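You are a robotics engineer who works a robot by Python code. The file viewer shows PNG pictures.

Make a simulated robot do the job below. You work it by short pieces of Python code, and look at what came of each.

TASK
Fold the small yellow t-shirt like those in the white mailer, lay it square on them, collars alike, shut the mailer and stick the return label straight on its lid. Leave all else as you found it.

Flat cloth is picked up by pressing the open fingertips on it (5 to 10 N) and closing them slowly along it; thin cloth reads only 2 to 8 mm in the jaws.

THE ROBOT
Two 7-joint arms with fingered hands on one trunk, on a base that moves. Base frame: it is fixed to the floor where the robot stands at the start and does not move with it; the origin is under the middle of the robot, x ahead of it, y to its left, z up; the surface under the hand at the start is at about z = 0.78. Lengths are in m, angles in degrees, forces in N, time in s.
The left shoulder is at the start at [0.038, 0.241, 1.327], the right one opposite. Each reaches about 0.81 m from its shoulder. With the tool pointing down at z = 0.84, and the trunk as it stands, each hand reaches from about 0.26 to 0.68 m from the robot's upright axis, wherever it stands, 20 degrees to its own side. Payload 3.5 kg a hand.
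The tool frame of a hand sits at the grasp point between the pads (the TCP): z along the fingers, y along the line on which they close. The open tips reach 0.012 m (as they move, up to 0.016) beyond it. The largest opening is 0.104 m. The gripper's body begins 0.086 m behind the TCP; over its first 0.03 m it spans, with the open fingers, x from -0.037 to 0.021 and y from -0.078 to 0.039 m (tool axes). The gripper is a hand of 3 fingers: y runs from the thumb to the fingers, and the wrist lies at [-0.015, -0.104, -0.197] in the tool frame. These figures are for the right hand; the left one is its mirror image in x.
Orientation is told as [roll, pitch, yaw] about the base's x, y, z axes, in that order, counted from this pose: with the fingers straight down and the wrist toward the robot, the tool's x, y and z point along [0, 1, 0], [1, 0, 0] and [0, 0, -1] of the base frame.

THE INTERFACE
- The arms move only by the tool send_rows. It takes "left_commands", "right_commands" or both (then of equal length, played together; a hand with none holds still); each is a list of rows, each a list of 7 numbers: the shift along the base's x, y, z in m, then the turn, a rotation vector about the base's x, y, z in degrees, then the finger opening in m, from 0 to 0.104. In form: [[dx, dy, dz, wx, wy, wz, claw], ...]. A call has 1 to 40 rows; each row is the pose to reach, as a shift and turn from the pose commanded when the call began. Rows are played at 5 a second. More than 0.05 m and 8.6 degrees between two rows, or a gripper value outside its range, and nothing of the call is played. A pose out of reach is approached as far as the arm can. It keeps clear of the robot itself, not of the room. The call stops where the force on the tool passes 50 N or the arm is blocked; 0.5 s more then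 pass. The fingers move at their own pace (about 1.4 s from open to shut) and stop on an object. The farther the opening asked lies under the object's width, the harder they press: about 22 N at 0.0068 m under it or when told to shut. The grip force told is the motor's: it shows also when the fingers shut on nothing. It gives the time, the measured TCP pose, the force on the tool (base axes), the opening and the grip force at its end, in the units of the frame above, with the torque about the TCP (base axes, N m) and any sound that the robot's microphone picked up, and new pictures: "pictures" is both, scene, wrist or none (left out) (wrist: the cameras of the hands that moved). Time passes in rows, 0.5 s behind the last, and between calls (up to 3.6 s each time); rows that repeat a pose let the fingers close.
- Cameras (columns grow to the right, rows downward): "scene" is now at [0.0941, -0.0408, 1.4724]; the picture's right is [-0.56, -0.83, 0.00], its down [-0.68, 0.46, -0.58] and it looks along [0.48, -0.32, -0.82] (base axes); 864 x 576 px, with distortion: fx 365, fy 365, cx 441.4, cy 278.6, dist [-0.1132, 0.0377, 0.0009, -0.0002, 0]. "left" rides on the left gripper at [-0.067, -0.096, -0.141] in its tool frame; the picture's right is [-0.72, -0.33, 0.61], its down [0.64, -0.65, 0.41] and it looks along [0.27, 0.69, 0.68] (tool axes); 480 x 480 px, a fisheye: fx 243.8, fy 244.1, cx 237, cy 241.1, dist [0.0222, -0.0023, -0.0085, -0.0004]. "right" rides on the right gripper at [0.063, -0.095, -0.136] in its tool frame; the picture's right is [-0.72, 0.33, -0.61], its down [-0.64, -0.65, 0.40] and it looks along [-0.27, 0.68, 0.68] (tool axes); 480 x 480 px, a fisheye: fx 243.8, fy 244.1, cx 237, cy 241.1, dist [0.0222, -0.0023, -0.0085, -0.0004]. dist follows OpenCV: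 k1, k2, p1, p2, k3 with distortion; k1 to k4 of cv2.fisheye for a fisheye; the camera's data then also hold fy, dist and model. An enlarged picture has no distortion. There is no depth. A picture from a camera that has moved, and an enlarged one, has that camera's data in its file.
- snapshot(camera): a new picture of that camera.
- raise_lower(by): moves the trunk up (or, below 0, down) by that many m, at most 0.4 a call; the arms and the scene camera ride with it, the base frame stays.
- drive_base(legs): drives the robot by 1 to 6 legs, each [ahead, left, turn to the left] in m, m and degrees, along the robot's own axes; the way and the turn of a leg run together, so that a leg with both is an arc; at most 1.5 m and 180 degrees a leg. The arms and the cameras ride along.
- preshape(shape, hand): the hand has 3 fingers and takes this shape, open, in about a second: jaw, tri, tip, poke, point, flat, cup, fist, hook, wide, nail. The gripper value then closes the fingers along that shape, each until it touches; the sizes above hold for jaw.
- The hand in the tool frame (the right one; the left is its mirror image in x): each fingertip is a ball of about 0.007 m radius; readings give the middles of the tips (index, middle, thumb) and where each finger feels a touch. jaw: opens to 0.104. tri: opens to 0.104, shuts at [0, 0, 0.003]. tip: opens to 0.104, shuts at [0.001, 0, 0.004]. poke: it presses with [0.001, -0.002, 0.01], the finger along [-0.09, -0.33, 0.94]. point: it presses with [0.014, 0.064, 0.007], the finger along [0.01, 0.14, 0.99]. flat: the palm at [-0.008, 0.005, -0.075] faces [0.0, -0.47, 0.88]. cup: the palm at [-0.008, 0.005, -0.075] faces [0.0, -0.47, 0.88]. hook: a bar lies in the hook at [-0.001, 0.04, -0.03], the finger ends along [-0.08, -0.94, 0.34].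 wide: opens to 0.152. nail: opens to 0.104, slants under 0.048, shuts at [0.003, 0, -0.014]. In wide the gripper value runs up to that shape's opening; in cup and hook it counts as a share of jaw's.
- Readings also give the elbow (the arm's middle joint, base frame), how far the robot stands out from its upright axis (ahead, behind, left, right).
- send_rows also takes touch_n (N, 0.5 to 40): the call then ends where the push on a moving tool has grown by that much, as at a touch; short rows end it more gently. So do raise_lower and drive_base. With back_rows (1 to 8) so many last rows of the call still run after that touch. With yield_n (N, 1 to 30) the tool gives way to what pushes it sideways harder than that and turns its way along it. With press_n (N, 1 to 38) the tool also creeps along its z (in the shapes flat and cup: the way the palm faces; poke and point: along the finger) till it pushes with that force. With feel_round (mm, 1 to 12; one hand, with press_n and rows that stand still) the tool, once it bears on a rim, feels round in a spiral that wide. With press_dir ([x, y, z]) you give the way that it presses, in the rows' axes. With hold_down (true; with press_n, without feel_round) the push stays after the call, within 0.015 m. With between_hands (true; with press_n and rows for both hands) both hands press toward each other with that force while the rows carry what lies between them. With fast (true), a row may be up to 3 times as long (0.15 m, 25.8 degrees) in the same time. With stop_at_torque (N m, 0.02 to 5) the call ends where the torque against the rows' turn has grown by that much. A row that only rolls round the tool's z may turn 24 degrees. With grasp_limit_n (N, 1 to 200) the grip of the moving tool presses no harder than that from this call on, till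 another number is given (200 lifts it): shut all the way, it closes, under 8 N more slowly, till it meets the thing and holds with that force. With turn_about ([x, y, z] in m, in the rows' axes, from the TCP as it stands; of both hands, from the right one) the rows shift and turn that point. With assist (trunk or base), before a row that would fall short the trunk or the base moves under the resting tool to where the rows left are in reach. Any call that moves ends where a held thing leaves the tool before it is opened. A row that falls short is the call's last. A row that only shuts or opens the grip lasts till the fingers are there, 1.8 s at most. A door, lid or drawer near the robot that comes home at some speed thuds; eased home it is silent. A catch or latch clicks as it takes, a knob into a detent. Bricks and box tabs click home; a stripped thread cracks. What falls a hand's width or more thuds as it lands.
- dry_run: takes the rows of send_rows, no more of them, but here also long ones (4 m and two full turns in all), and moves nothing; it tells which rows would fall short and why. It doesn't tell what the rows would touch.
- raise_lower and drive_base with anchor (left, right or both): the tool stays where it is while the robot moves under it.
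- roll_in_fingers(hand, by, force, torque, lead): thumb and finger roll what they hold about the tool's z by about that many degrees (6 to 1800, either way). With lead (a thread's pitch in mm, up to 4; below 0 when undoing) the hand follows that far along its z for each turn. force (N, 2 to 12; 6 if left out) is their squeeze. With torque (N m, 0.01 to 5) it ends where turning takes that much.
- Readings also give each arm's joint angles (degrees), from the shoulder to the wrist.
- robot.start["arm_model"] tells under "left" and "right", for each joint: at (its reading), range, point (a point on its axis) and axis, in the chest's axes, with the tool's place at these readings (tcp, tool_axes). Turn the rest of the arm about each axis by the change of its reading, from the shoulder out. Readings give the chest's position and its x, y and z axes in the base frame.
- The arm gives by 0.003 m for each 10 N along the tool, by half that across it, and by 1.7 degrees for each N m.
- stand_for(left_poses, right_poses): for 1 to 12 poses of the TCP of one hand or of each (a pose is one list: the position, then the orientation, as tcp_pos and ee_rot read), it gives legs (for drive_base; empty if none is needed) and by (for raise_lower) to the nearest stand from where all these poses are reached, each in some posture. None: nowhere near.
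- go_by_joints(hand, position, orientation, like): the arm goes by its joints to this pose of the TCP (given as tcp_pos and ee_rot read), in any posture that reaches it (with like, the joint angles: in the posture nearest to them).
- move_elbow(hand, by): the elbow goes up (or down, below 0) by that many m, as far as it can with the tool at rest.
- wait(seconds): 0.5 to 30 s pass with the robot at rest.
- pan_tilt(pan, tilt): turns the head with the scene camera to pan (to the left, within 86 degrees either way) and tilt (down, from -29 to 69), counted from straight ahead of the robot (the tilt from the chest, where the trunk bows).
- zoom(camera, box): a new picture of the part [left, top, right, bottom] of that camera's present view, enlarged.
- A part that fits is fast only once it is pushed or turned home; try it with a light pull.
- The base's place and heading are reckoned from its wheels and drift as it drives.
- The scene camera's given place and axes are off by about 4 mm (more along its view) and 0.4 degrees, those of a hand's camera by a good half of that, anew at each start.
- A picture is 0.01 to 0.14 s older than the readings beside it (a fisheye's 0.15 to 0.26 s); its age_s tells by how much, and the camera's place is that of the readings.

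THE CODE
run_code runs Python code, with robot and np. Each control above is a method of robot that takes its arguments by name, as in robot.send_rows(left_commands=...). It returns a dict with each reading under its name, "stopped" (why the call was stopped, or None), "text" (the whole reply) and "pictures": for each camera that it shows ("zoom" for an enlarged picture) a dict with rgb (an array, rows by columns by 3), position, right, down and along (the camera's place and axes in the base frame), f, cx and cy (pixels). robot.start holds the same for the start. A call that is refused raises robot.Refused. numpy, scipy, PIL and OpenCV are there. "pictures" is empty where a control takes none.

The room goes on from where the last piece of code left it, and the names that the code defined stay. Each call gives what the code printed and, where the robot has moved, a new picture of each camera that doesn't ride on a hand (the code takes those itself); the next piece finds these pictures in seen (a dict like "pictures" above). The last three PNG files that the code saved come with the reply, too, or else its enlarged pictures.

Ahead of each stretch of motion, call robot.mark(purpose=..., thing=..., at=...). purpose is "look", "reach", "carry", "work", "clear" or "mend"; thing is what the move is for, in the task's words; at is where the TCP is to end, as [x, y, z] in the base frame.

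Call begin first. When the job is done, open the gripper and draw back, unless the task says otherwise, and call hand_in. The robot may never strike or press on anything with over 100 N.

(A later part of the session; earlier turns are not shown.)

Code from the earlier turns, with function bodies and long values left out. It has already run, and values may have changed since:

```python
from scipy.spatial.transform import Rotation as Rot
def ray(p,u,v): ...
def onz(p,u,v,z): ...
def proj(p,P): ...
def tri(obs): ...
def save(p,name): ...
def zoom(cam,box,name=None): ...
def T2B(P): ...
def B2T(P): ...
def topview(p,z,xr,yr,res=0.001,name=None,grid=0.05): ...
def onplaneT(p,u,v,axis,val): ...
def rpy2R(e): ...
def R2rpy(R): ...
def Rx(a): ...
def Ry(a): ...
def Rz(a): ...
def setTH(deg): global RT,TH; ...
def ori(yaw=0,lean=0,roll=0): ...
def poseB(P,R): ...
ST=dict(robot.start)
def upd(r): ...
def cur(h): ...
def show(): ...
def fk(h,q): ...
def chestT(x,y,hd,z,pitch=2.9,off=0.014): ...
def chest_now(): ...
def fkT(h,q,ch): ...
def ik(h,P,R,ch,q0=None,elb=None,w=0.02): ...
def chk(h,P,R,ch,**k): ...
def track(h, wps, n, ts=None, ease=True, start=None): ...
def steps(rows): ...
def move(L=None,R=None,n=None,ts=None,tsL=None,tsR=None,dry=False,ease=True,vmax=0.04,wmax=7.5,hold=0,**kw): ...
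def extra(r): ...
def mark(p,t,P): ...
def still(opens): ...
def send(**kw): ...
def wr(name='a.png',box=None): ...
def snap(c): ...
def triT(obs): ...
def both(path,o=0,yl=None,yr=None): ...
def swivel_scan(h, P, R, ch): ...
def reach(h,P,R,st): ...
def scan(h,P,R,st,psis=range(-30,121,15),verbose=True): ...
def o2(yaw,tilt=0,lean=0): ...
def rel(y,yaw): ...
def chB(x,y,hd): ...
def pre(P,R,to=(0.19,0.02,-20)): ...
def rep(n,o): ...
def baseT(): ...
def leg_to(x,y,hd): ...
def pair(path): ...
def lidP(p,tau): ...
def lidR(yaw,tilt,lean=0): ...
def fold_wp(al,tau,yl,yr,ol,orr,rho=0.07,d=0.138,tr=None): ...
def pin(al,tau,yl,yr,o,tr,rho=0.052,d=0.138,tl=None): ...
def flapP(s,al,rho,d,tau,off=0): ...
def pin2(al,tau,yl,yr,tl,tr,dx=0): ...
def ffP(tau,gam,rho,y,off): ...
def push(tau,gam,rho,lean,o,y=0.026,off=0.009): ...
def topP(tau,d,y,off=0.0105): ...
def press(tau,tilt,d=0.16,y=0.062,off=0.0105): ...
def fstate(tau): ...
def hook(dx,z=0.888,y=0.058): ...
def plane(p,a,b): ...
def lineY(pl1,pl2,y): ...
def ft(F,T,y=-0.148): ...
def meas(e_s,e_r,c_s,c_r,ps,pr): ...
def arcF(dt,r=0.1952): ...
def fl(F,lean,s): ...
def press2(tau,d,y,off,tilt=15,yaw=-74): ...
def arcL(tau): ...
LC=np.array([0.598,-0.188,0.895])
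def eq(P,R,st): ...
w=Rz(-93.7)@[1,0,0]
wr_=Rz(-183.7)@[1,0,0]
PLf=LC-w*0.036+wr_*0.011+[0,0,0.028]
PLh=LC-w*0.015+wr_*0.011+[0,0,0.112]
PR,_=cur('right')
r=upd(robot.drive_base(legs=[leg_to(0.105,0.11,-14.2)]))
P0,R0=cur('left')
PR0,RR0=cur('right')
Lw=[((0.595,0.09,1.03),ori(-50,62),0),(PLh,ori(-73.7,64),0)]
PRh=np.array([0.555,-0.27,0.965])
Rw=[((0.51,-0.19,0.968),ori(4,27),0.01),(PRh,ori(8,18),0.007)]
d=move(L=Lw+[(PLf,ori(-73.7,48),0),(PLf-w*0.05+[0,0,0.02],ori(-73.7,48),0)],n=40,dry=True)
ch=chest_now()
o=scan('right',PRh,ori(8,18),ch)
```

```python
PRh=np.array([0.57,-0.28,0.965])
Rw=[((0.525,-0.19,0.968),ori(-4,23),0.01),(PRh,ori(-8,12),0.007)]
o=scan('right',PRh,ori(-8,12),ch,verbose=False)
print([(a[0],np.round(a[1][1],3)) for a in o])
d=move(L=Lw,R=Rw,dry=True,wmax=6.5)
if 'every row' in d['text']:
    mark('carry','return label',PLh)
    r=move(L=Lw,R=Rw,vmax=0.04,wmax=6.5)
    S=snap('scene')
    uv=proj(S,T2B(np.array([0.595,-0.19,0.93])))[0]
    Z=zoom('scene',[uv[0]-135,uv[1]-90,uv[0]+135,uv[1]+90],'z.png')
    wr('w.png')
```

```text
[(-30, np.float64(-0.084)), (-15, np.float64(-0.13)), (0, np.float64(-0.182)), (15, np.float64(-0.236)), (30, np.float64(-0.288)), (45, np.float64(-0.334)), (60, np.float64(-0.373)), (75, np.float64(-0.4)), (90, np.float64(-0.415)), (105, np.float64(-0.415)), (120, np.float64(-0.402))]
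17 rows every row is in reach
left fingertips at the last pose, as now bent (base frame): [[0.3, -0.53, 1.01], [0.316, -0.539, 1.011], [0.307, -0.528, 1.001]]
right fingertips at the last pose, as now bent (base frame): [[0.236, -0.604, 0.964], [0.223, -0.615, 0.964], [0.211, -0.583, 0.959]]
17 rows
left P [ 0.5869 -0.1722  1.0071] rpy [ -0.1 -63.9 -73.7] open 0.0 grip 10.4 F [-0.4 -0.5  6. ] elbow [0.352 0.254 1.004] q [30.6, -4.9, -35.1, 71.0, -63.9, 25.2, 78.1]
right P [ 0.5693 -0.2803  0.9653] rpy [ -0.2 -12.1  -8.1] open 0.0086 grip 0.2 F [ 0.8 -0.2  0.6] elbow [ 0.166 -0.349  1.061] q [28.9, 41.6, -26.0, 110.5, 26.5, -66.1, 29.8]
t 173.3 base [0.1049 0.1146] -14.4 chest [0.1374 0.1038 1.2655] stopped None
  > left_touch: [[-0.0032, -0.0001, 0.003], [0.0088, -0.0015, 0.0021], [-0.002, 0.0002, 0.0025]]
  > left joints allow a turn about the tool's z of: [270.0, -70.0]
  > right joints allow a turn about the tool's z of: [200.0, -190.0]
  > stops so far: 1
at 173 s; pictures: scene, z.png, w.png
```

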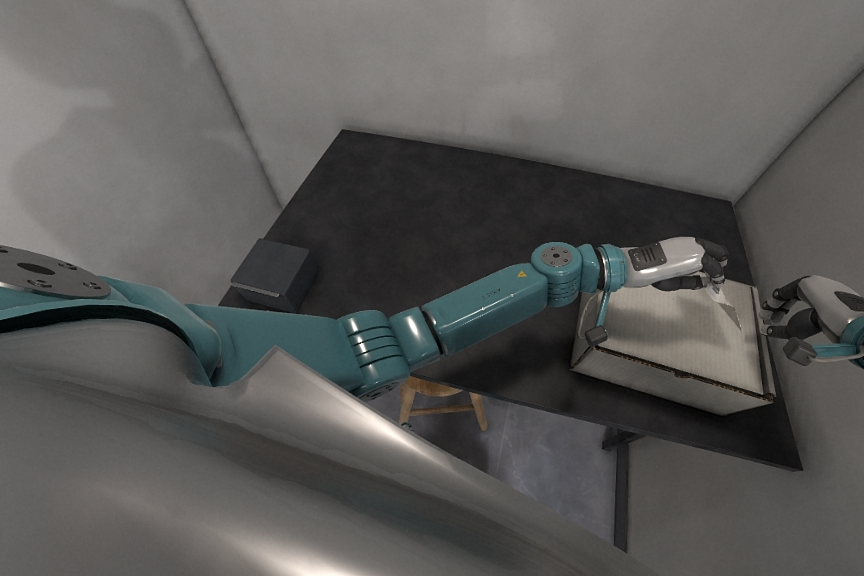

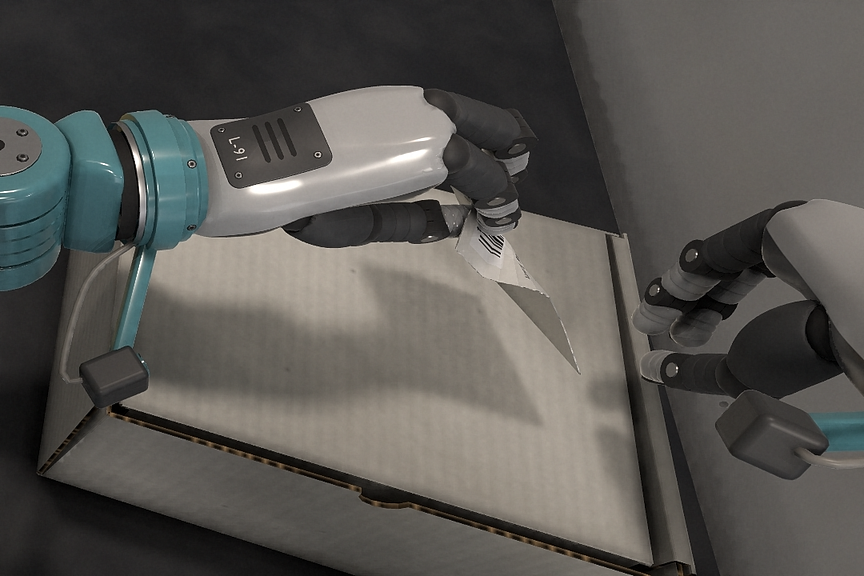

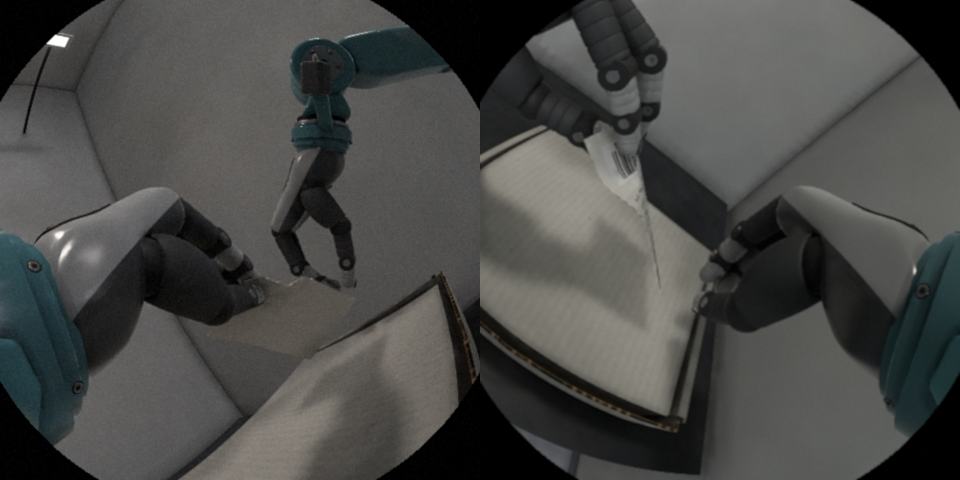

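```python
ZL=zoom('left',[195,230,375,380],'l.png')
ZR=zoom('right',[60,110,260,310],'r.png')
Z2=zoom('scene',[690,260,780,350],'z2.png')
print(ZL['rgb'].shape,ZR['rgb'].shape,Z2['rgb'].shape)
```

```text
(480, 480, 3) (480, 480, 3) (576, 864, 3)
at 173 s; pictures: l.png, r.png, z2.png
```

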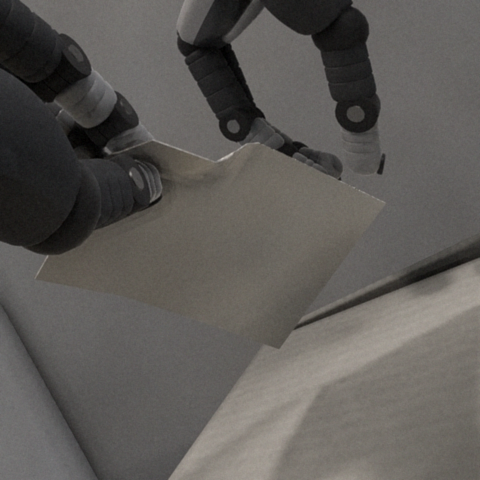

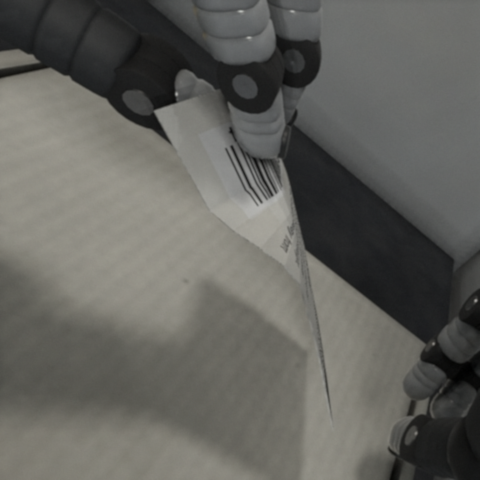

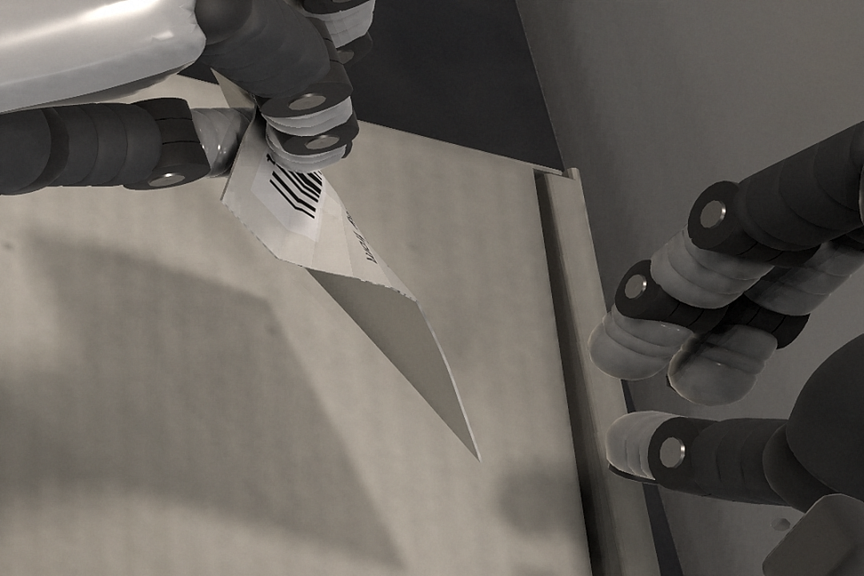

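```python
P0,R0=cur('left')
pts={}
for nm,obs in [('FR',[(Z2,481,462),(ZL,386,203),(ZR,333,420)]),('NR',[(Z2,221,201),(ZL,154,139),(ZR,155,111)]),('R1',[(Z2,279,259),(ZL,216,162),(ZR,211,212)]),('NL',[(Z2,211,68),(ZL,36,279)])]:
    X,res=triT(obs);pts[nm]=X
    print(nm,X,res,'tool',R0.T@(X-P0))
o=B2T(ZL['position'])
for nm,uv,ref in [('FL',(279,349),'FR'),('NL2',(36,279),'NR')]:
    d=B2T(ray(ZL,*uv));d/=np.linalg.norm(d)
    b=d@(o-pts[ref]);c=(o-pts[ref])@(o-pts[ref])-0.076**2
    t=-b+np.sqrt(max(b*b-c,0));X=o+t*d;pts[nm]=X
    print(nm,X,proj(Z2,T2B(X)),proj(ZR,T2B(X)),'tool',R0.T@(X-P0))
# lid corners in Z
for nm,uv,z in [('lid front-left',(118,403),0.892),('lid front-right',(652,564),0.892),('lid back-right',(606,233),0.899)]:
    print(nm,onplaneT(Z,*uv,2,z))
print('rim FL',onplaneT(Z,108,410,2,0.899),'rim FR',onplaneT(Z,690,570,2,0.899),'BR',onplaneT(Z,624,234,2,0.9),'bottom FL',onplaneT(Z,38,473,2,0.778))
```

```text
FR [ 0.5543 -0.2512  0.9456] [0.0014 0.001  0.0024] tool [-0.0533 -0.0259  0.087 ]
NR [ 0.5624 -0.1604  1.0056] [0.0003 0.0006 0.0009] tool [-0.0202 -0.0094 -0.0156]
R1 [ 0.5619 -0.1809  0.991 ] [0.0002 0.0007 0.0009] tool [-0.0264 -0.0139  0.0083]
NL [ 0.6188 -0.1608  0.9954] [0.0128 0.0128] tool [ 0.0338 -0.0114  0.0033]
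FL [ 0.6247 -0.2385  0.92  ] [[302.3531 249.2622]] [[319.559  322.0924]] tool [ 0.0179 -0.0456  0.105 ]
NL2 [ 0.6379 -0.1599  0.9969] [[152.4503 -34.8522]] [[263.6588  72.0952]] tool [ 0.0524 -0.0081  0.0067]
lid front-left [ 0.5053 -0.053   0.892 ]
lid front-right [ 0.4897 -0.3071  0.892 ]
lid back-right [ 0.6885 -0.3209  0.899 ]
rim FL [ 0.496  -0.0458  0.899 ] rim FR [ 0.488  -0.3182  0.899 ] BR [ 0.6897 -0.3299  0.9   ] bottom FL [ 0.5054 -0.0445  0.778 ]
at 173 s; pictures: none, as the robot has not moved
```

```python
def pl(p,a,b):
    n=np.cross(B2T(ray(p,*a)),B2T(ray(p,*b)));return n/np.linalg.norm(n)
def unit(x): return x/np.linalg.norm(x)
n1=pl(ZL,(386,203),(279,349));n2=pl(Z2,(481,462),(305,267));n3=pl(ZR,(333,420),(316,315))
e=unit(np.cross(n1,n2));e*=np.sign(e[0]);print('far edge',e,'angle between planes',np.degrees(np.arccos(abs(n1@n2))),'resid ZR',e@n3)
# right edge, far part
m1=pl(ZL,(386,203),(270,147));m2=pl(Z2,(481,462),(432,335));m3=pl(ZR,(333,420),(303,290))
U,s_,Vt=np.linalg.svd(np.array([m1,m2,m3]));g=Vt[-1];g*=-np.sign(g[1]);print('right edge',g,s_,'dot',g@e)
k1=pl(ZL,(279,349),(150,305));g2=unit(np.cross(k1,e));g2*=-np.sign(g2[1]);print('left edge',g2)
for gg in(g,g2):
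    n=unit(np.cross(gg,e));n*=np.sign(n[2])
    ax=np.cross(n,[0,0,1]);Q=Rot.from_rotvec(unit(ax)*np.arccos(n[2])).as_matrix()
    a=Q@e;b=Q@gg
    print('slope',np.degrees(np.arccos(n[2])),'downhill',np.degrees(np.arctan2(n[1],n[0])),'flat headings',np.degrees(np.arctan2(a[1],a[0])),np.degrees(np.arctan2(b[1],b[0])))
print('FL',pts['FR']+0.076*e)
```

```text
far edge [ 0.9218  0.2172 -0.321 ] angle between planes 32.5383868030752 resid ZR 0.005038761110598744
right edge [-0.0892 -0.6855 -0.7226] [1.4584 0.9341 0.0245] dot 0.00074685821682433
left edge [-0.083  -0.6984 -0.7109]
slope 52.228292352630675 downhill -61.51342049906426 flat headings 4.528247068892233 -85.42896110341088
slope 51.26180648464423 downhill -60.9621291716165 flat headings 4.73818610004697 -85.26181389995303
FL [ 0.6244 -0.2347  0.9212]
at 173 s; pictures: none, as the robot has not moved
```

```python
X,res=triT([(Z2,166,180),(ZR,138,102),(ZL,137,180)]);print('thumb joint',X,res,R0.T@(X-P0))
LC=np.array([0.597,-0.187,0.8955])
Pc=np.array([0.6012,-0.1781,0.984]);Pe=np.array([0.5906,-0.1477,0.9225])
Pm=Pc+0.45*(Pe-Pc)+w*0.0
Lw=[(Pc+[-0.001,0,0.006],ori(-80.2,64),0),(Pc,ori(-80.2,64),0),(Pm,ori(-79.4,59),0)]
d=move(L=Lw+[(Pe,ori(-78,52),0)],n=20,dry=True)
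if 'every row' in d['text']:
    mark('carry','return label',Pm)
    r=move(L=Lw,vmax=0.009,wmax=3)
    S=snap('scene')
    Z2=zoom('scene',[655,255,775,375],'z2.png')
    ZL=zoom('left',[195,220,385,380],'l.png')
    ZR=zoom('right',[30,130,250,350],'r.png')
```

```text
thumb joint [ 0.5706 -0.1537  0.999 ] [0.0003 0.0008 0.0006] [-0.0104 -0.0171 -0.0165]
20 rows every row is in reach
left fingertips at the last pose, as now bent (base frame): [[0.32, -0.515, 0.924], [0.334, -0.524, 0.925], [0.327, -0.512, 0.918]]
12 rows
left P [ 0.5973 -0.1642  0.9562] rpy [ -0.3 -59.3 -78.9] open 0.0 grip 9.4 F [-1.1 -0.6  6.4] elbow [0.394 0.266 1.026] q [39.7, 0.2, -47.0, 57.3, -39.5, 29.8, 64.5]
right P [ 0.5696 -0.2801  0.965 ] rpy [ -0.2 -12.1  -8.1] open 0.0086 grip 0.1 F [ 0.8 -0.2 -0.2] elbow [ 0.166 -0.349  1.06 ] q [29.0, 41.7, -26.0, 110.7, 26.5, -66.2, 29.8]
t 176.3 base [0.105  0.1146] -14.4 chest [0.1379 0.1034 1.2647] stopped None
  > left_touch: [[-0.0035, 0.0003, 0.0024], [0.0081, -0.0014, 0.002], [-0.0016, -0.0009, 0.003]]
  > left joints allow a turn about the tool's z of: [60.0, -70.0]
  > stops so far: 1
at 176 s; pictures: scene, z2.png, l.png, r.png
```

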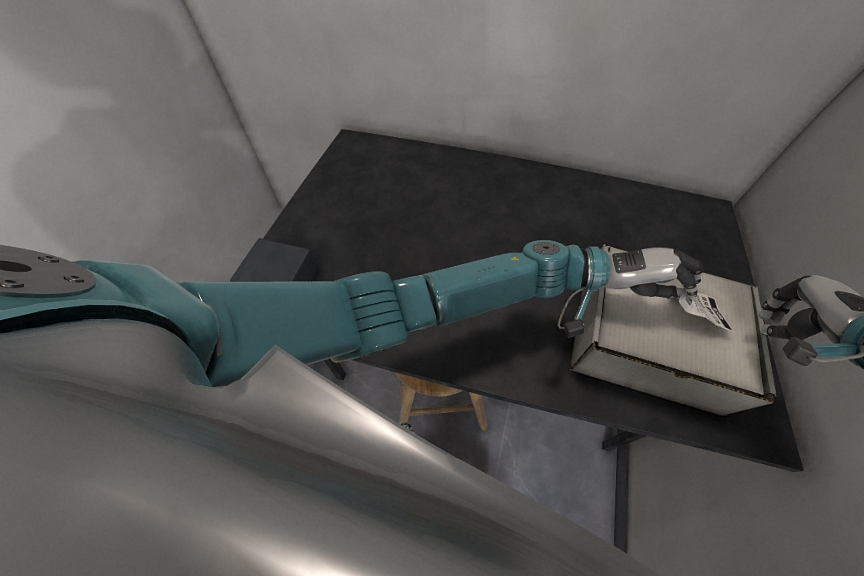

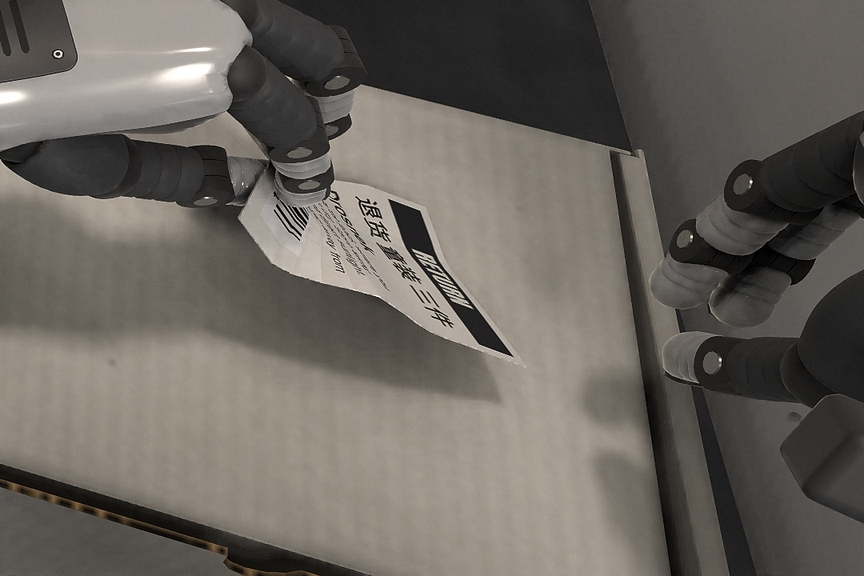

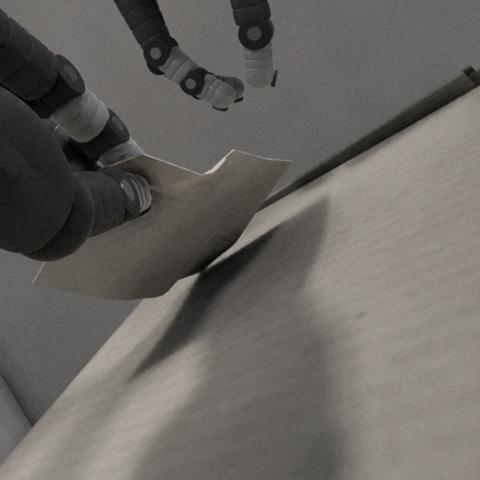

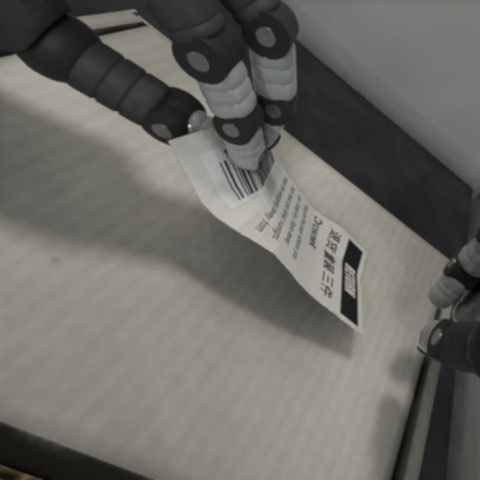

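```python
P0,R0=cur('left')
pts={}
for nm,obs in [('FR',[(Z2,525,366),(ZL,292,160),(ZR,362,333)]),('FL',[(Z2,425,206),(ZR,365,252)]),('NR',[(Z2,238,219),(ZL,144,153),(ZR,168,141)]),('barFL',[(Z2,419,211),(ZR,362,256)]),('barNL',[(Z2,389,199),(ZR,348,240)]),('barFR',[(Z2,514,357),(ZR,358,326)]),('barNR',[(Z2,478,345),(ZR,340,311)])]:
    X,res=triT(obs);pts[nm]=X
    print(nm,X,res,'tool',R0.T@(X-P0))
print(onplaneT(Z2,425,206,2,0.897),onplaneT(ZR,365,252,2,0.897))
Z3=zoom('scene',[690,285,745,340],'z3.png')
```

```text
FR [ 0.5698 -0.2593  0.9183] [0.0005 0.0003 0.0005] tool [-0.0447  0.0124  0.0952]
FL [ 0.6436 -0.2512  0.8974] [0.0005 0.0005] tool [ 0.0294 -0.0024  0.1109]
NR [ 0.5743 -0.1505  0.9564] [0.0003 0.0007 0.0006] tool [-0.02   -0.009  -0.0154]
barFL [ 0.6443 -0.252   0.8925] [0.0009 0.0009] tool [ 0.0299 -0.0062  0.1142]
barNL [ 0.64   -0.2362  0.9014] [0.0004 0.0004] tool [ 0.0286 -0.0068  0.0956]
barFR [ 0.5735 -0.2569  0.917 ] [0.0002 0.0002] tool [-0.0407  0.0104  0.0944]
barNR [ 0.5729 -0.2437  0.9205] [0.0006 0.0006] tool [-0.0388  0.0068  0.0814]
[ 0.6445 -0.2519  0.897 ] [ 0.6434 -0.2511  0.897 ]
at 176 s; pictures: z3.png
```

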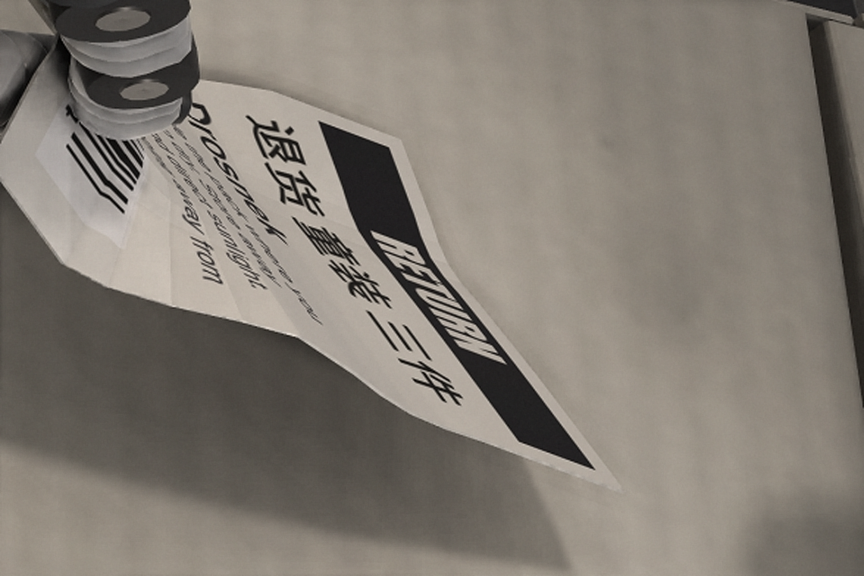

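```python
a=onplaneT(Z3,403,138,2,0.8972);b=onplaneT(Z3,275,92,2,0.8972);c=onplaneT(Z3,441,260,2,0.8972)
hd=lambda d:np.degrees(np.arctan2(d[1],d[0]))
print(a,b,c,np.linalg.norm(a-b),np.linalg.norm(a-c),hd(a-b),hd(a-c))
print('pinch->FL',np.linalg.norm(pts['FL']-P0),hd(pts['FL']-P0),'flat angle',np.degrees(np.arctan2(0.0505,0.1025)))
```

```text
[ 0.6443 -0.2522  0.8972] [ 0.6481 -0.233   0.8972] [ 0.6211 -0.2546  0.8972] 0.01958477405247021 0.023325194799470265 -101.31213412864896 5.8255027467565785
pinch->FL 0.11478780687929932 -61.9300639064699 flat angle 26.228680602167877
at 176 s; pictures: none, as the robot has not moved
```

```python
Pe=np.array([0.6015,-0.1500,0.9225])
Lw=[(Pe,ori(-78.8,53),0)]
d=move(L=Lw,dry=True,vmax=0.008,wmax=3)
if 'every row' in d['text']:
    mark('carry','return label',Pe)
    r=move(L=Lw,vmax=0.008,wmax=3,touch_n=4)
    S=snap('scene')
    Z2=zoom('scene',[650,270,750,370],'z2.png')
    ZL=zoom('left',[170,190,370,390],'l.png')
    ZR=zoom('right',[20,150,240,370],'r.png')
```

```text
6 rows every row is in reach
left fingertips at the last pose, as now bent (base frame): [[0.326, -0.524, 0.924], [0.34, -0.533, 0.925], [0.333, -0.521, 0.917]]
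6 rows
left P [ 0.6014 -0.1507  0.9232] rpy [  0.  -52.9 -79.3] open 0.0003 grip 10.8 F [-1.4  0.7  1.9] elbow [0.402 0.276 1.031] q [41.4, 2.8, -51.7, 55.9, -41.0, 27.6, 68.6]
right P [ 0.5694 -0.28    0.9651] rpy [ -0.2 -12.1  -8.1] open 0.0086 grip 0.1 F [ 0.6  0.1 -0.1] elbow [ 0.166 -0.349  1.06 ] q [29.0, 41.7, -26.0, 110.7, 26.5, -66.2, 29.8]
t 178.3 base [0.1049 0.1146] -14.4 chest [0.1376 0.1035 1.2647] stopped None
  > left_touch: [[-0.0043, -0.0004, 0.0032], [0.0096, -0.0001, 0.0017], [-0.0027, 0.0002, 0.0024]]
  > left joints allow a turn about the tool's z of: [50.0, -90.0]
  > stops so far: 1
at 178 s; pictures: scene, z2.png, l.png, r.png
```

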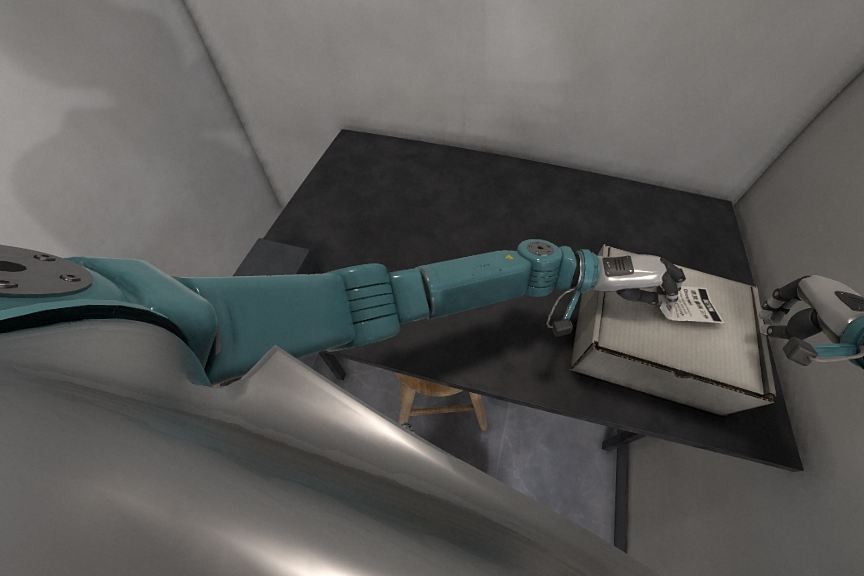

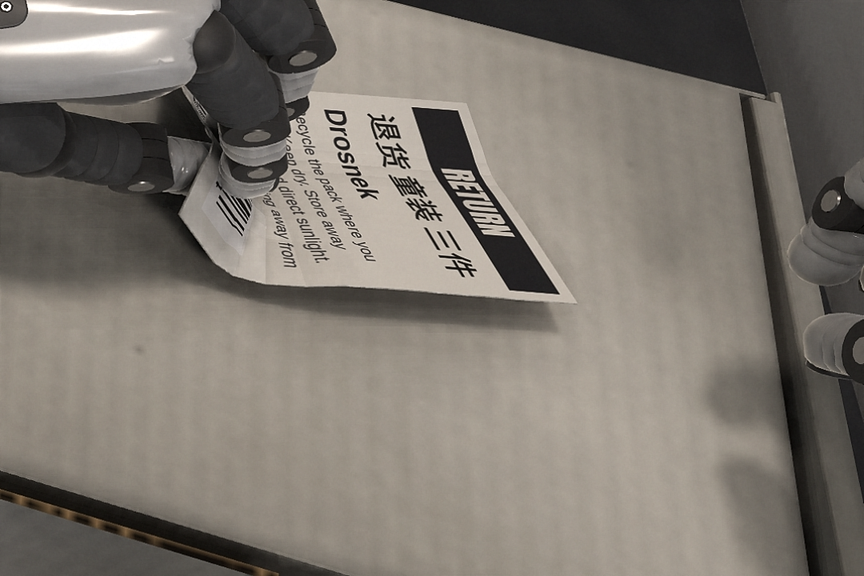

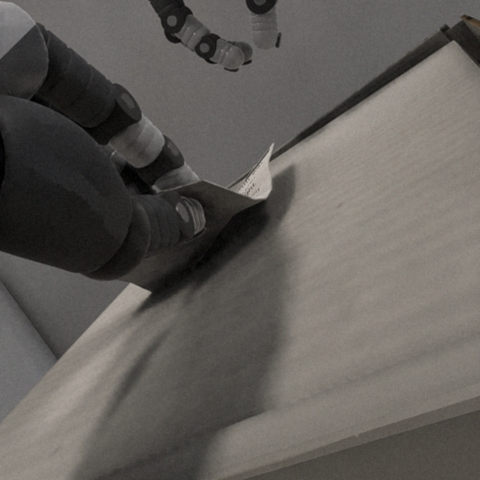

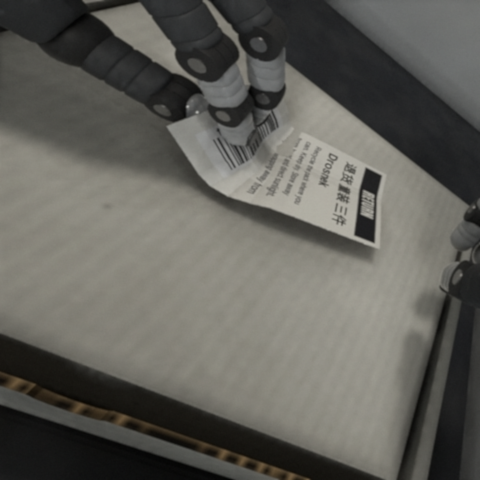

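```python
P0,R0=cur('left')
pts={}
for nm,obs in [('FR',[(Z2,577,304),(ZL,274,143),(ZR,379,248)]),('FL',[(Z2,466,103),(ZR,385,172)]),('NR',[(Z2,179,212),(ZL,201,180),(ZR,166,126)]),('barFL',[(Z2,458,110),(ZR,381,175)]),('barNL',[(Z2,412,107),(ZR,366,167)]),('barFR',[(Z2,559,294),(ZR,374,241)]),('barNR',[(Z2,509,290),(ZR,354,235)])]:
    X,res=triT(obs);pts[nm]=X
    print(nm,X,res,'tool',R0.T@(X-P0))
for z in (0.8965,):
    a=onplaneT(Z2,466,103,2,z);b=onplaneT(Z2,312,92,2,z);c=onplaneT(Z2,492,197,2,z)
    print(a,b,c,hd(a-b),hd(a-c))
    a=onplaneT(ZR,385,172,2,z);b=onplaneT(ZR,305,133,2,z)
    print(a,b,hd(a-b))
print('right edge',hd(pts['FR']-pts['NR']),'far edge',hd(pts['FL']-pts['FR']))
a=onplaneT(Z2,383,0,2,0.899);b=onplaneT(Z2,738,90,2,0.899);print('hinge',a,b,hd(b-a))
a=onplaneT(Z2,0,473,2,0.892);b=onplaneT(Z2,340,573,2,0.892);print('front',a,b,hd(b-a))
a=onplaneT(Z2,740,95,2,0.899);b=onplaneT(Z2,809,574,2,0.893);print('right',a,b,hd(a-b))
topview(Z2,0.8965,(0.5,0.71),(-0.34,-0.08),0.0004,'t.png',0.02)
```

```text
FR [ 0.5875 -0.2513  0.9108] [0.0004 0.0002 0.0002] tool [-0.0323  0.0481  0.0843]
FL [ 0.6584 -0.2365  0.9021] [0.0001 0.0001] tool [0.04   0.0404 0.0884]
NR [ 0.5778 -0.138   0.9241] [0.0002 0.0011 0.0013] tool [-0.0208 -0.0095 -0.0139]
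barFL [ 0.6573 -0.2358  0.8988] [0.0003 0.0003] tool [0.0391 0.0372 0.0897]
barNL [ 0.6558 -0.2233  0.8978] [0. 0.] tool [0.04   0.0288 0.0803]
barFR [ 0.5894 -0.2467  0.9111] [0.0005 0.0005] tool [-0.0296  0.0459  0.0807]
barNR [ 0.5886 -0.2351  0.9082] [0.0001 0.0001] tool [-0.0283  0.0366  0.0733]
[ 0.663  -0.2404  0.8965] [ 0.6544 -0.195   0.8965] [ 0.6292 -0.2432  0.8965] -79.19895368775946 4.734353516560619
[ 0.6649 -0.2379  0.8965] [ 0.6509 -0.1772  0.8965] -76.97480324911339
right edge -85.11018754174033 far edge 11.762431666547027
hinge [ 0.6956 -0.2186  0.899 ] [ 0.6889 -0.3202  0.899 ] -93.77436056820696
front [ 0.5006 -0.1022  0.892 ] [ 0.496  -0.1898  0.892 ] -93.00018544738396
right [ 0.6871 -0.3204  0.899 ] [ 0.5295 -0.3104  0.893 ] -3.6233944231181323
at 178 s; pictures: t.png
```

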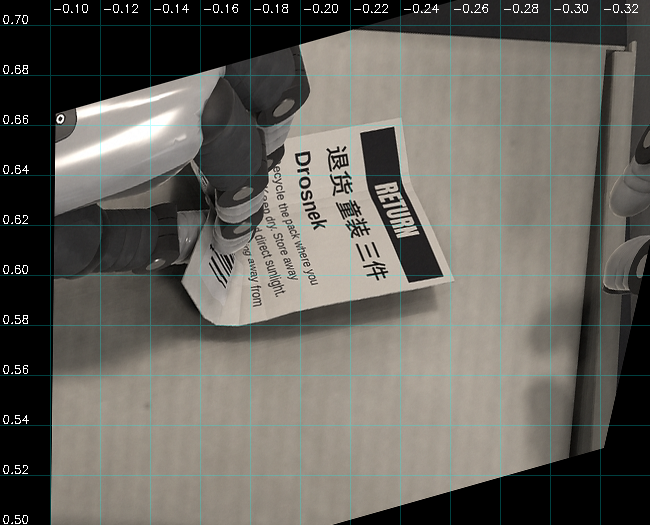

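```python
ch=chest_now()
for P,yw,ln in [((0.592,-0.149,0.929),-89.5,55),((0.592,-0.149,0.929),-89.5,51),((0.592,-0.149,0.929),-92,53)]:
    print(swivel_scan('left',np.array(P),ori(yw,ln),ch)[2])
    d=move(L=[(P,ori(yw,ln),0)],dry=True,vmax=0.008,wmax=3)
print(swivel_scan('left',P0,R0,ch)[2])
```

```text
0.5589787556849163
5 rows every row is in reach
left fingertips at the last pose, as now bent (base frame): [[0.32, -0.514, 0.93], [0.332, -0.526, 0.931], [0.328, -0.513, 0.923]]
0.5518712779027763
5 rows every row is in reach
left fingertips at the last pose, as now bent (base frame): [[0.32, -0.515, 0.93], [0.332, -0.527, 0.931], [0.328, -0.513, 0.924]]
0.5624440594290909
6 rows every row is in reach
left fingertips at the last pose, as now bent (base frame): [[0.32, -0.514, 0.93], [0.331, -0.527, 0.931], [0.328, -0.513, 0.923]]
0.5392640042898279
at 178 s; pictures: scene
```

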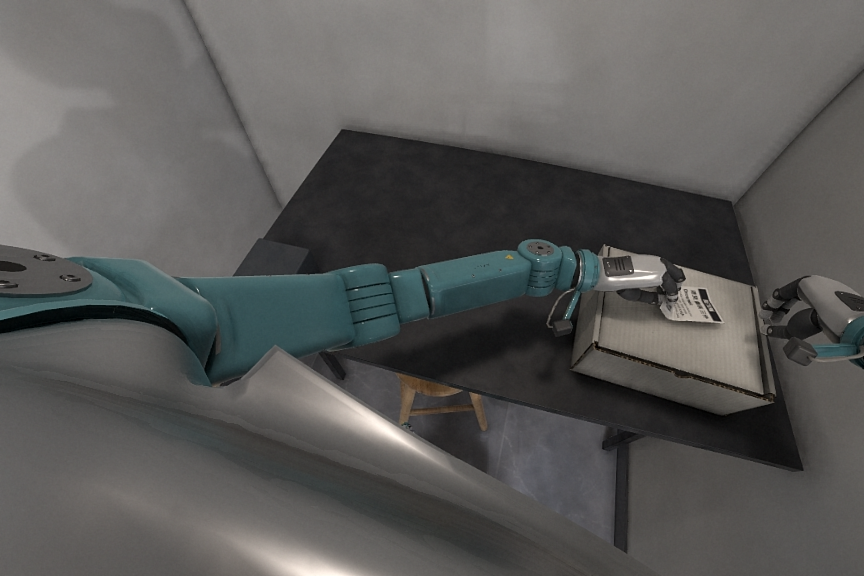

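```python
Pe=np.array([0.5915,-0.1495,0.9285])
mark('carry','return label',Pe)
r=move(L=[(Pe,ori(-89,55),0)],vmax=0.006,wmax=2.5,touch_n=6)
S=snap('scene')
Z2=zoom('scene',[645,275,745,375],'z2.png')
ZL=zoom('left',[170,190,370,390])
ZR=zoom('right',[20,150,240,370],'r.png')
topview(Z2,0.8965,(0.5,0.71),(-0.34,-0.08),0.0004,'t.png',0.02);
```

```text
5 rows
left P [ 0.5912 -0.1489  0.9286] rpy [  0.4 -55.  -89.1] open 0.0 grip 11.9 F [ 0.3  0.1 -0.2] elbow [0.415 0.262 1.046] q [45.7, 0.8, -51.5, 46.0, -38.9, 42.5, 66.6]
right P [ 0.5695 -0.28    0.965 ] rpy [ -0.2 -12.1  -8.1] open 0.0086 grip 0.0 F [ 0.1  0.3 -0.1] elbow [ 0.166 -0.349  1.06 ] q [29.0, 41.7, -26.0, 110.7, 26.5, -66.2, 29.8]
t 179.7 base [0.105  0.1146] -14.4 chest [0.1379 0.1035 1.2647] stopped None
  > left_touch: [[-0.0029, 0.0, 0.0028], [0.0092, -0.0012, 0.0005], [-0.002, -0.0004, 0.0031]]
  > left joints allow a turn about the tool's z of: [20.0, -210.0]
  > stops so far: 1
at 180 s; pictures: scene, z2.png, r.png, t.png
```

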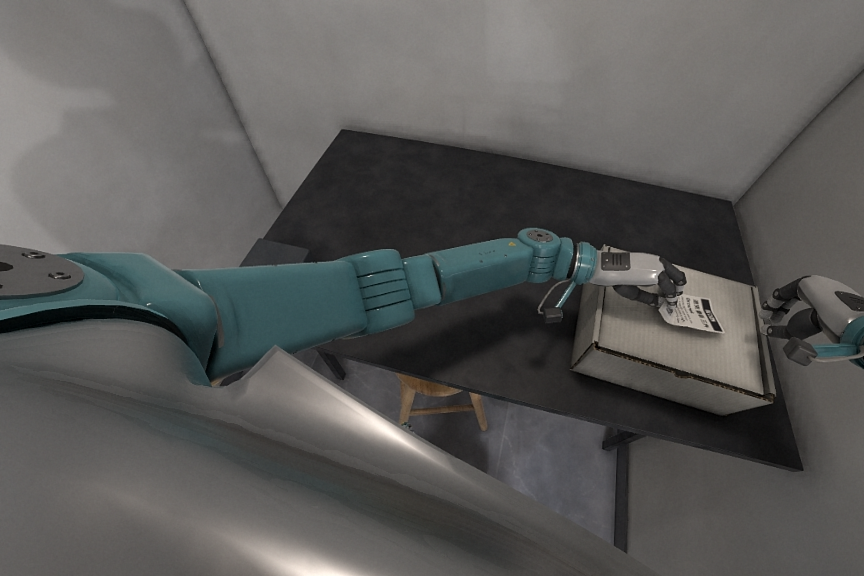

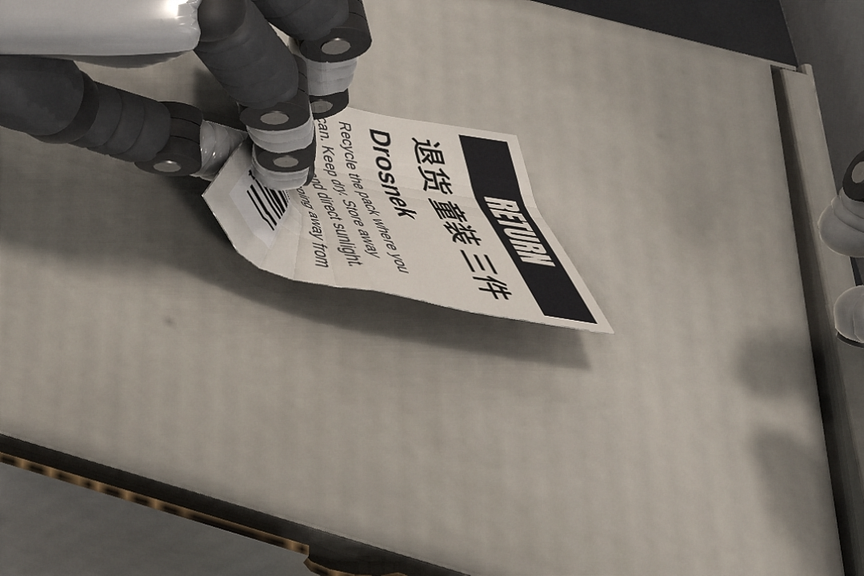

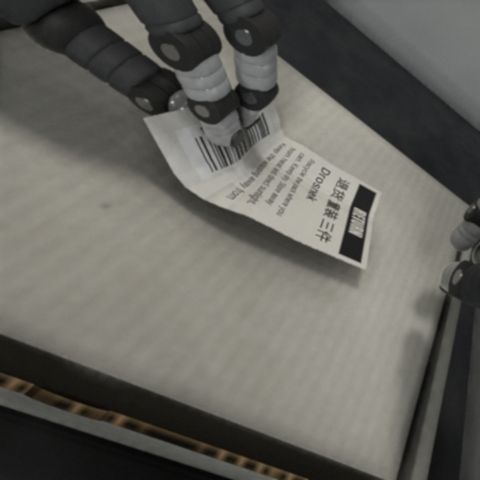

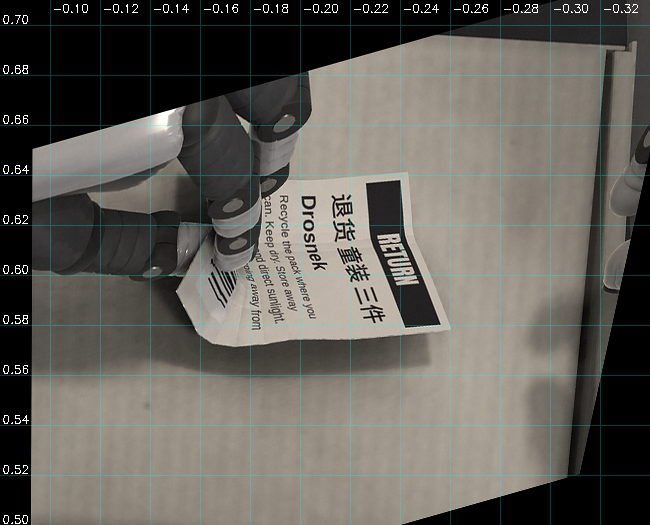

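```python
P0,R0=cur('left')
pts={}
for nm,obs in [('FR',[(Z2,613,334),(ZR,366,268)]),('FL',[(Z2,516,135),(ZR,380,192)]),('NR',[(Z2,202,195),(ZR,143,119)]),('barFL',[(Z2,507,141),(ZR,376,194)]),('barNL',[(Z2,459,135),(ZR,358,184)]),('barFR',[(Z2,597,323),(ZR,361,262)]),('barNR',[(Z2,544,316),(ZR,339,253)]),('D',[(Z2,380,136),(ZR,327,171)]),('Rec',[(Z2,345,126),(ZR,309,163)])]:
    X,res=triT(obs);pts[nm]=X
    print(nm,X,res)
z=0.8975
a=onplaneT(Z2,516,135,2,z);b=onplaneT(Z2,350,108,2,z);c=onplaneT(Z2,540,212,2,z)
print(a,b,c,hd(a-b),hd(a-c))
a=onplaneT(ZR,380,192,2,z);b=onplaneT(ZR,283,137,2,z)
print(a,b,hd(a-b))
print('right edge',hd(pts['FR']-pts['NR']),'far edge',hd(pts['FL']-pts['FR']),'bar near edge',hd(pts['barNL']-pts['barNR']),'bar far',hd(pts['barFL']-pts['barFR']))
l1=pl(Z2,(516,135),(350,108));l2=pl(ZR,(380,192),(283,137));g=unit(np.cross(l1,l2));g*=-np.sign(g[1]);print('left edge',g,hd(g),np.degrees(np.arccos(abs(l1@l2))))
l1=pl(Z2,(613,334),(385,291));l2=pl(ZR,(366,268),(265,226));g=unit(np.cross(l1,l2));g*=-np.sign(g[1]);print('right edge',g,hd(g))
```

```text
FR [ 0.5675 -0.2474  0.9141] [0.0013 0.0013]
FL [ 0.6375 -0.2396  0.9017] [0.0003 0.0003]
NR [ 0.5707 -0.1337  0.928 ] [0.0001 0.0001]
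barFL [ 0.6363 -0.2383  0.8992] [0.0001 0.0001]
barNL [ 0.6336 -0.2238  0.9005] [0.0001 0.0001]
barFR [ 0.5694 -0.2435  0.9144] [0.0011 0.0011]
barNR [ 0.5689 -0.231   0.9126] [0.0011 0.0011]
D [ 0.6291 -0.2026  0.8986] [0.0007 0.0007]
Rec [ 0.6273 -0.1913  0.8996] [0.0007 0.0007]
[ 0.6406 -0.2423  0.8975] [ 0.6371 -0.195   0.8975] [ 0.614  -0.2453  0.8975] -85.80444319875811 6.373926232487633
[ 0.6422 -0.2408  0.8975] [ 0.6354 -0.1696  0.8975] -84.48982880176511
right edge -91.62478172539208 far edge 6.395776304451385 bar near edge 6.361899164832433 bar far 4.401397417463041
left edge [ 0.0016 -0.9956  0.0935] -89.90655536936359 7.913086697979143
right edge [ 0.5477 -0.072  -0.8336] -7.492309959953867
at 180 s; pictures: none, as the robot has not moved
```

```python
ch=chest_now()
def rollw(a,R): return Rot.from_rotvec(w*np.radians(a)).as_matrix()@R
for P,yw,ln,ro in [((0.591,-0.148,0.9285),-97,53,0),((0.591,-0.148,0.9285),-96,54,4),((0.591,-0.148,0.9285),-99,52,4)]:
    R=rollw(ro,ori(yw,ln))
    print(swivel_scan('left',np.array(P),R,ch)[2],np.round(R2rpy(R),1))
    d=move(L=[(P,R,0),(np.array(P)-w*0.04+[0,0,0.02],R,0.02)],dry=True,vmax=0.008,wmax=3)
```

```text
0.5763416588254575 [  0. -53. -97.]
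13 rows every row is in reach
left fingertips at the last pose, as now bent (base frame): [[0.349, -0.487, 0.949], [0.36, -0.498, 0.951], [0.357, -0.485, 0.943]]
0.5725734029551193 [   6.8  -53.6 -101.5]
13 rows every row is in reach
left fingertips at the last pose, as now bent (base frame): [[0.349, -0.487, 0.949], [0.36, -0.498, 0.952], [0.357, -0.486, 0.943]]
0.5774613266300822 [   6.4  -51.5 -104. ]
15 rows every row is in reach
left fingertips at the last pose, as now bent (base frame): [[0.349, -0.486, 0.948], [0.359, -0.498, 0.952], [0.357, -0.486, 0.943]]
at 180 s; pictures: scene
```

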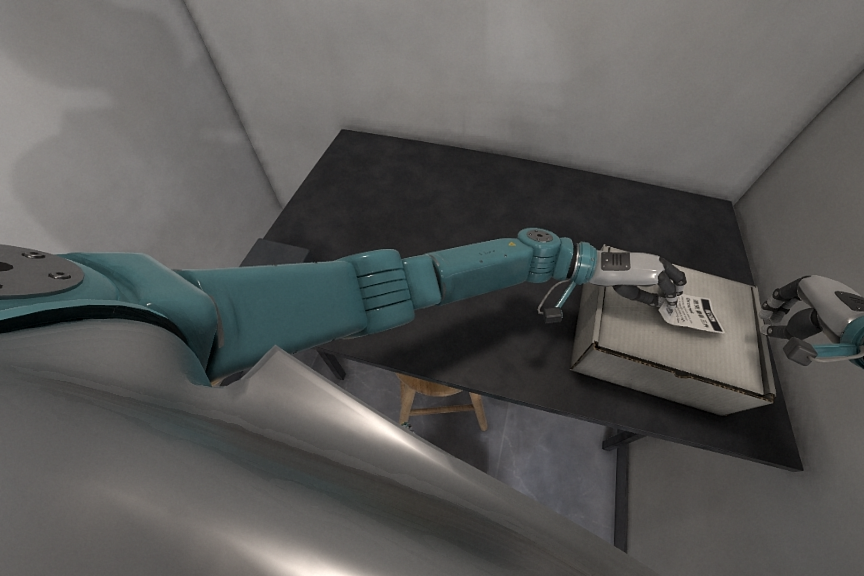

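```python
Pe=np.array([0.591,-0.148,0.9285])
mark('carry','return label',Pe)
r=move(L=[(Pe,rollw(5,ori(-96,54)),0)],vmax=0.006,wmax=2.5,touch_n=6)
S=snap('scene')
Z2=zoom('scene',[645,275,745,375],'z2.png')
ZR=zoom('right',[20,150,240,370],'r.png')
topview(Z2,0.8965,(0.5,0.71),(-0.34,-0.08),0.0004,'t.png',0.02);
```

```text
5 rows
left P [ 0.5911 -0.1479  0.9279] rpy [   8.4  -53.4 -102.6] open 0.0 grip 12.0 F [-0.8 -0.   0.8] elbow [0.43  0.239 1.07 ] q [51.6, -2.8, -52.5, 33.7, -39.5, 53.9, 62.0]
right P [ 0.5695 -0.28    0.965 ] rpy [ -0.2 -12.1  -8.1] open 0.0086 grip 0.0 F [ 1.3  0.5 -0.6] elbow [ 0.166 -0.349  1.06 ] q [29.0, 41.7, -26.0, 110.7, 26.5, -66.2, 29.8]
t 181.2 base [0.105  0.1146] -14.4 chest [0.1378 0.1035 1.2647] stopped None
  > left_touch: [[-0.0035, 0.0, 0.0033], [0.0095, -0.0003, 0.0004], [-0.0013, 0.0002, 0.003]]
  > left joints allow a turn about the tool's z of: [0.0, -210.0]
  > stops so far: 1
at 181 s; pictures: scene, z2.png, r.png, t.png
```

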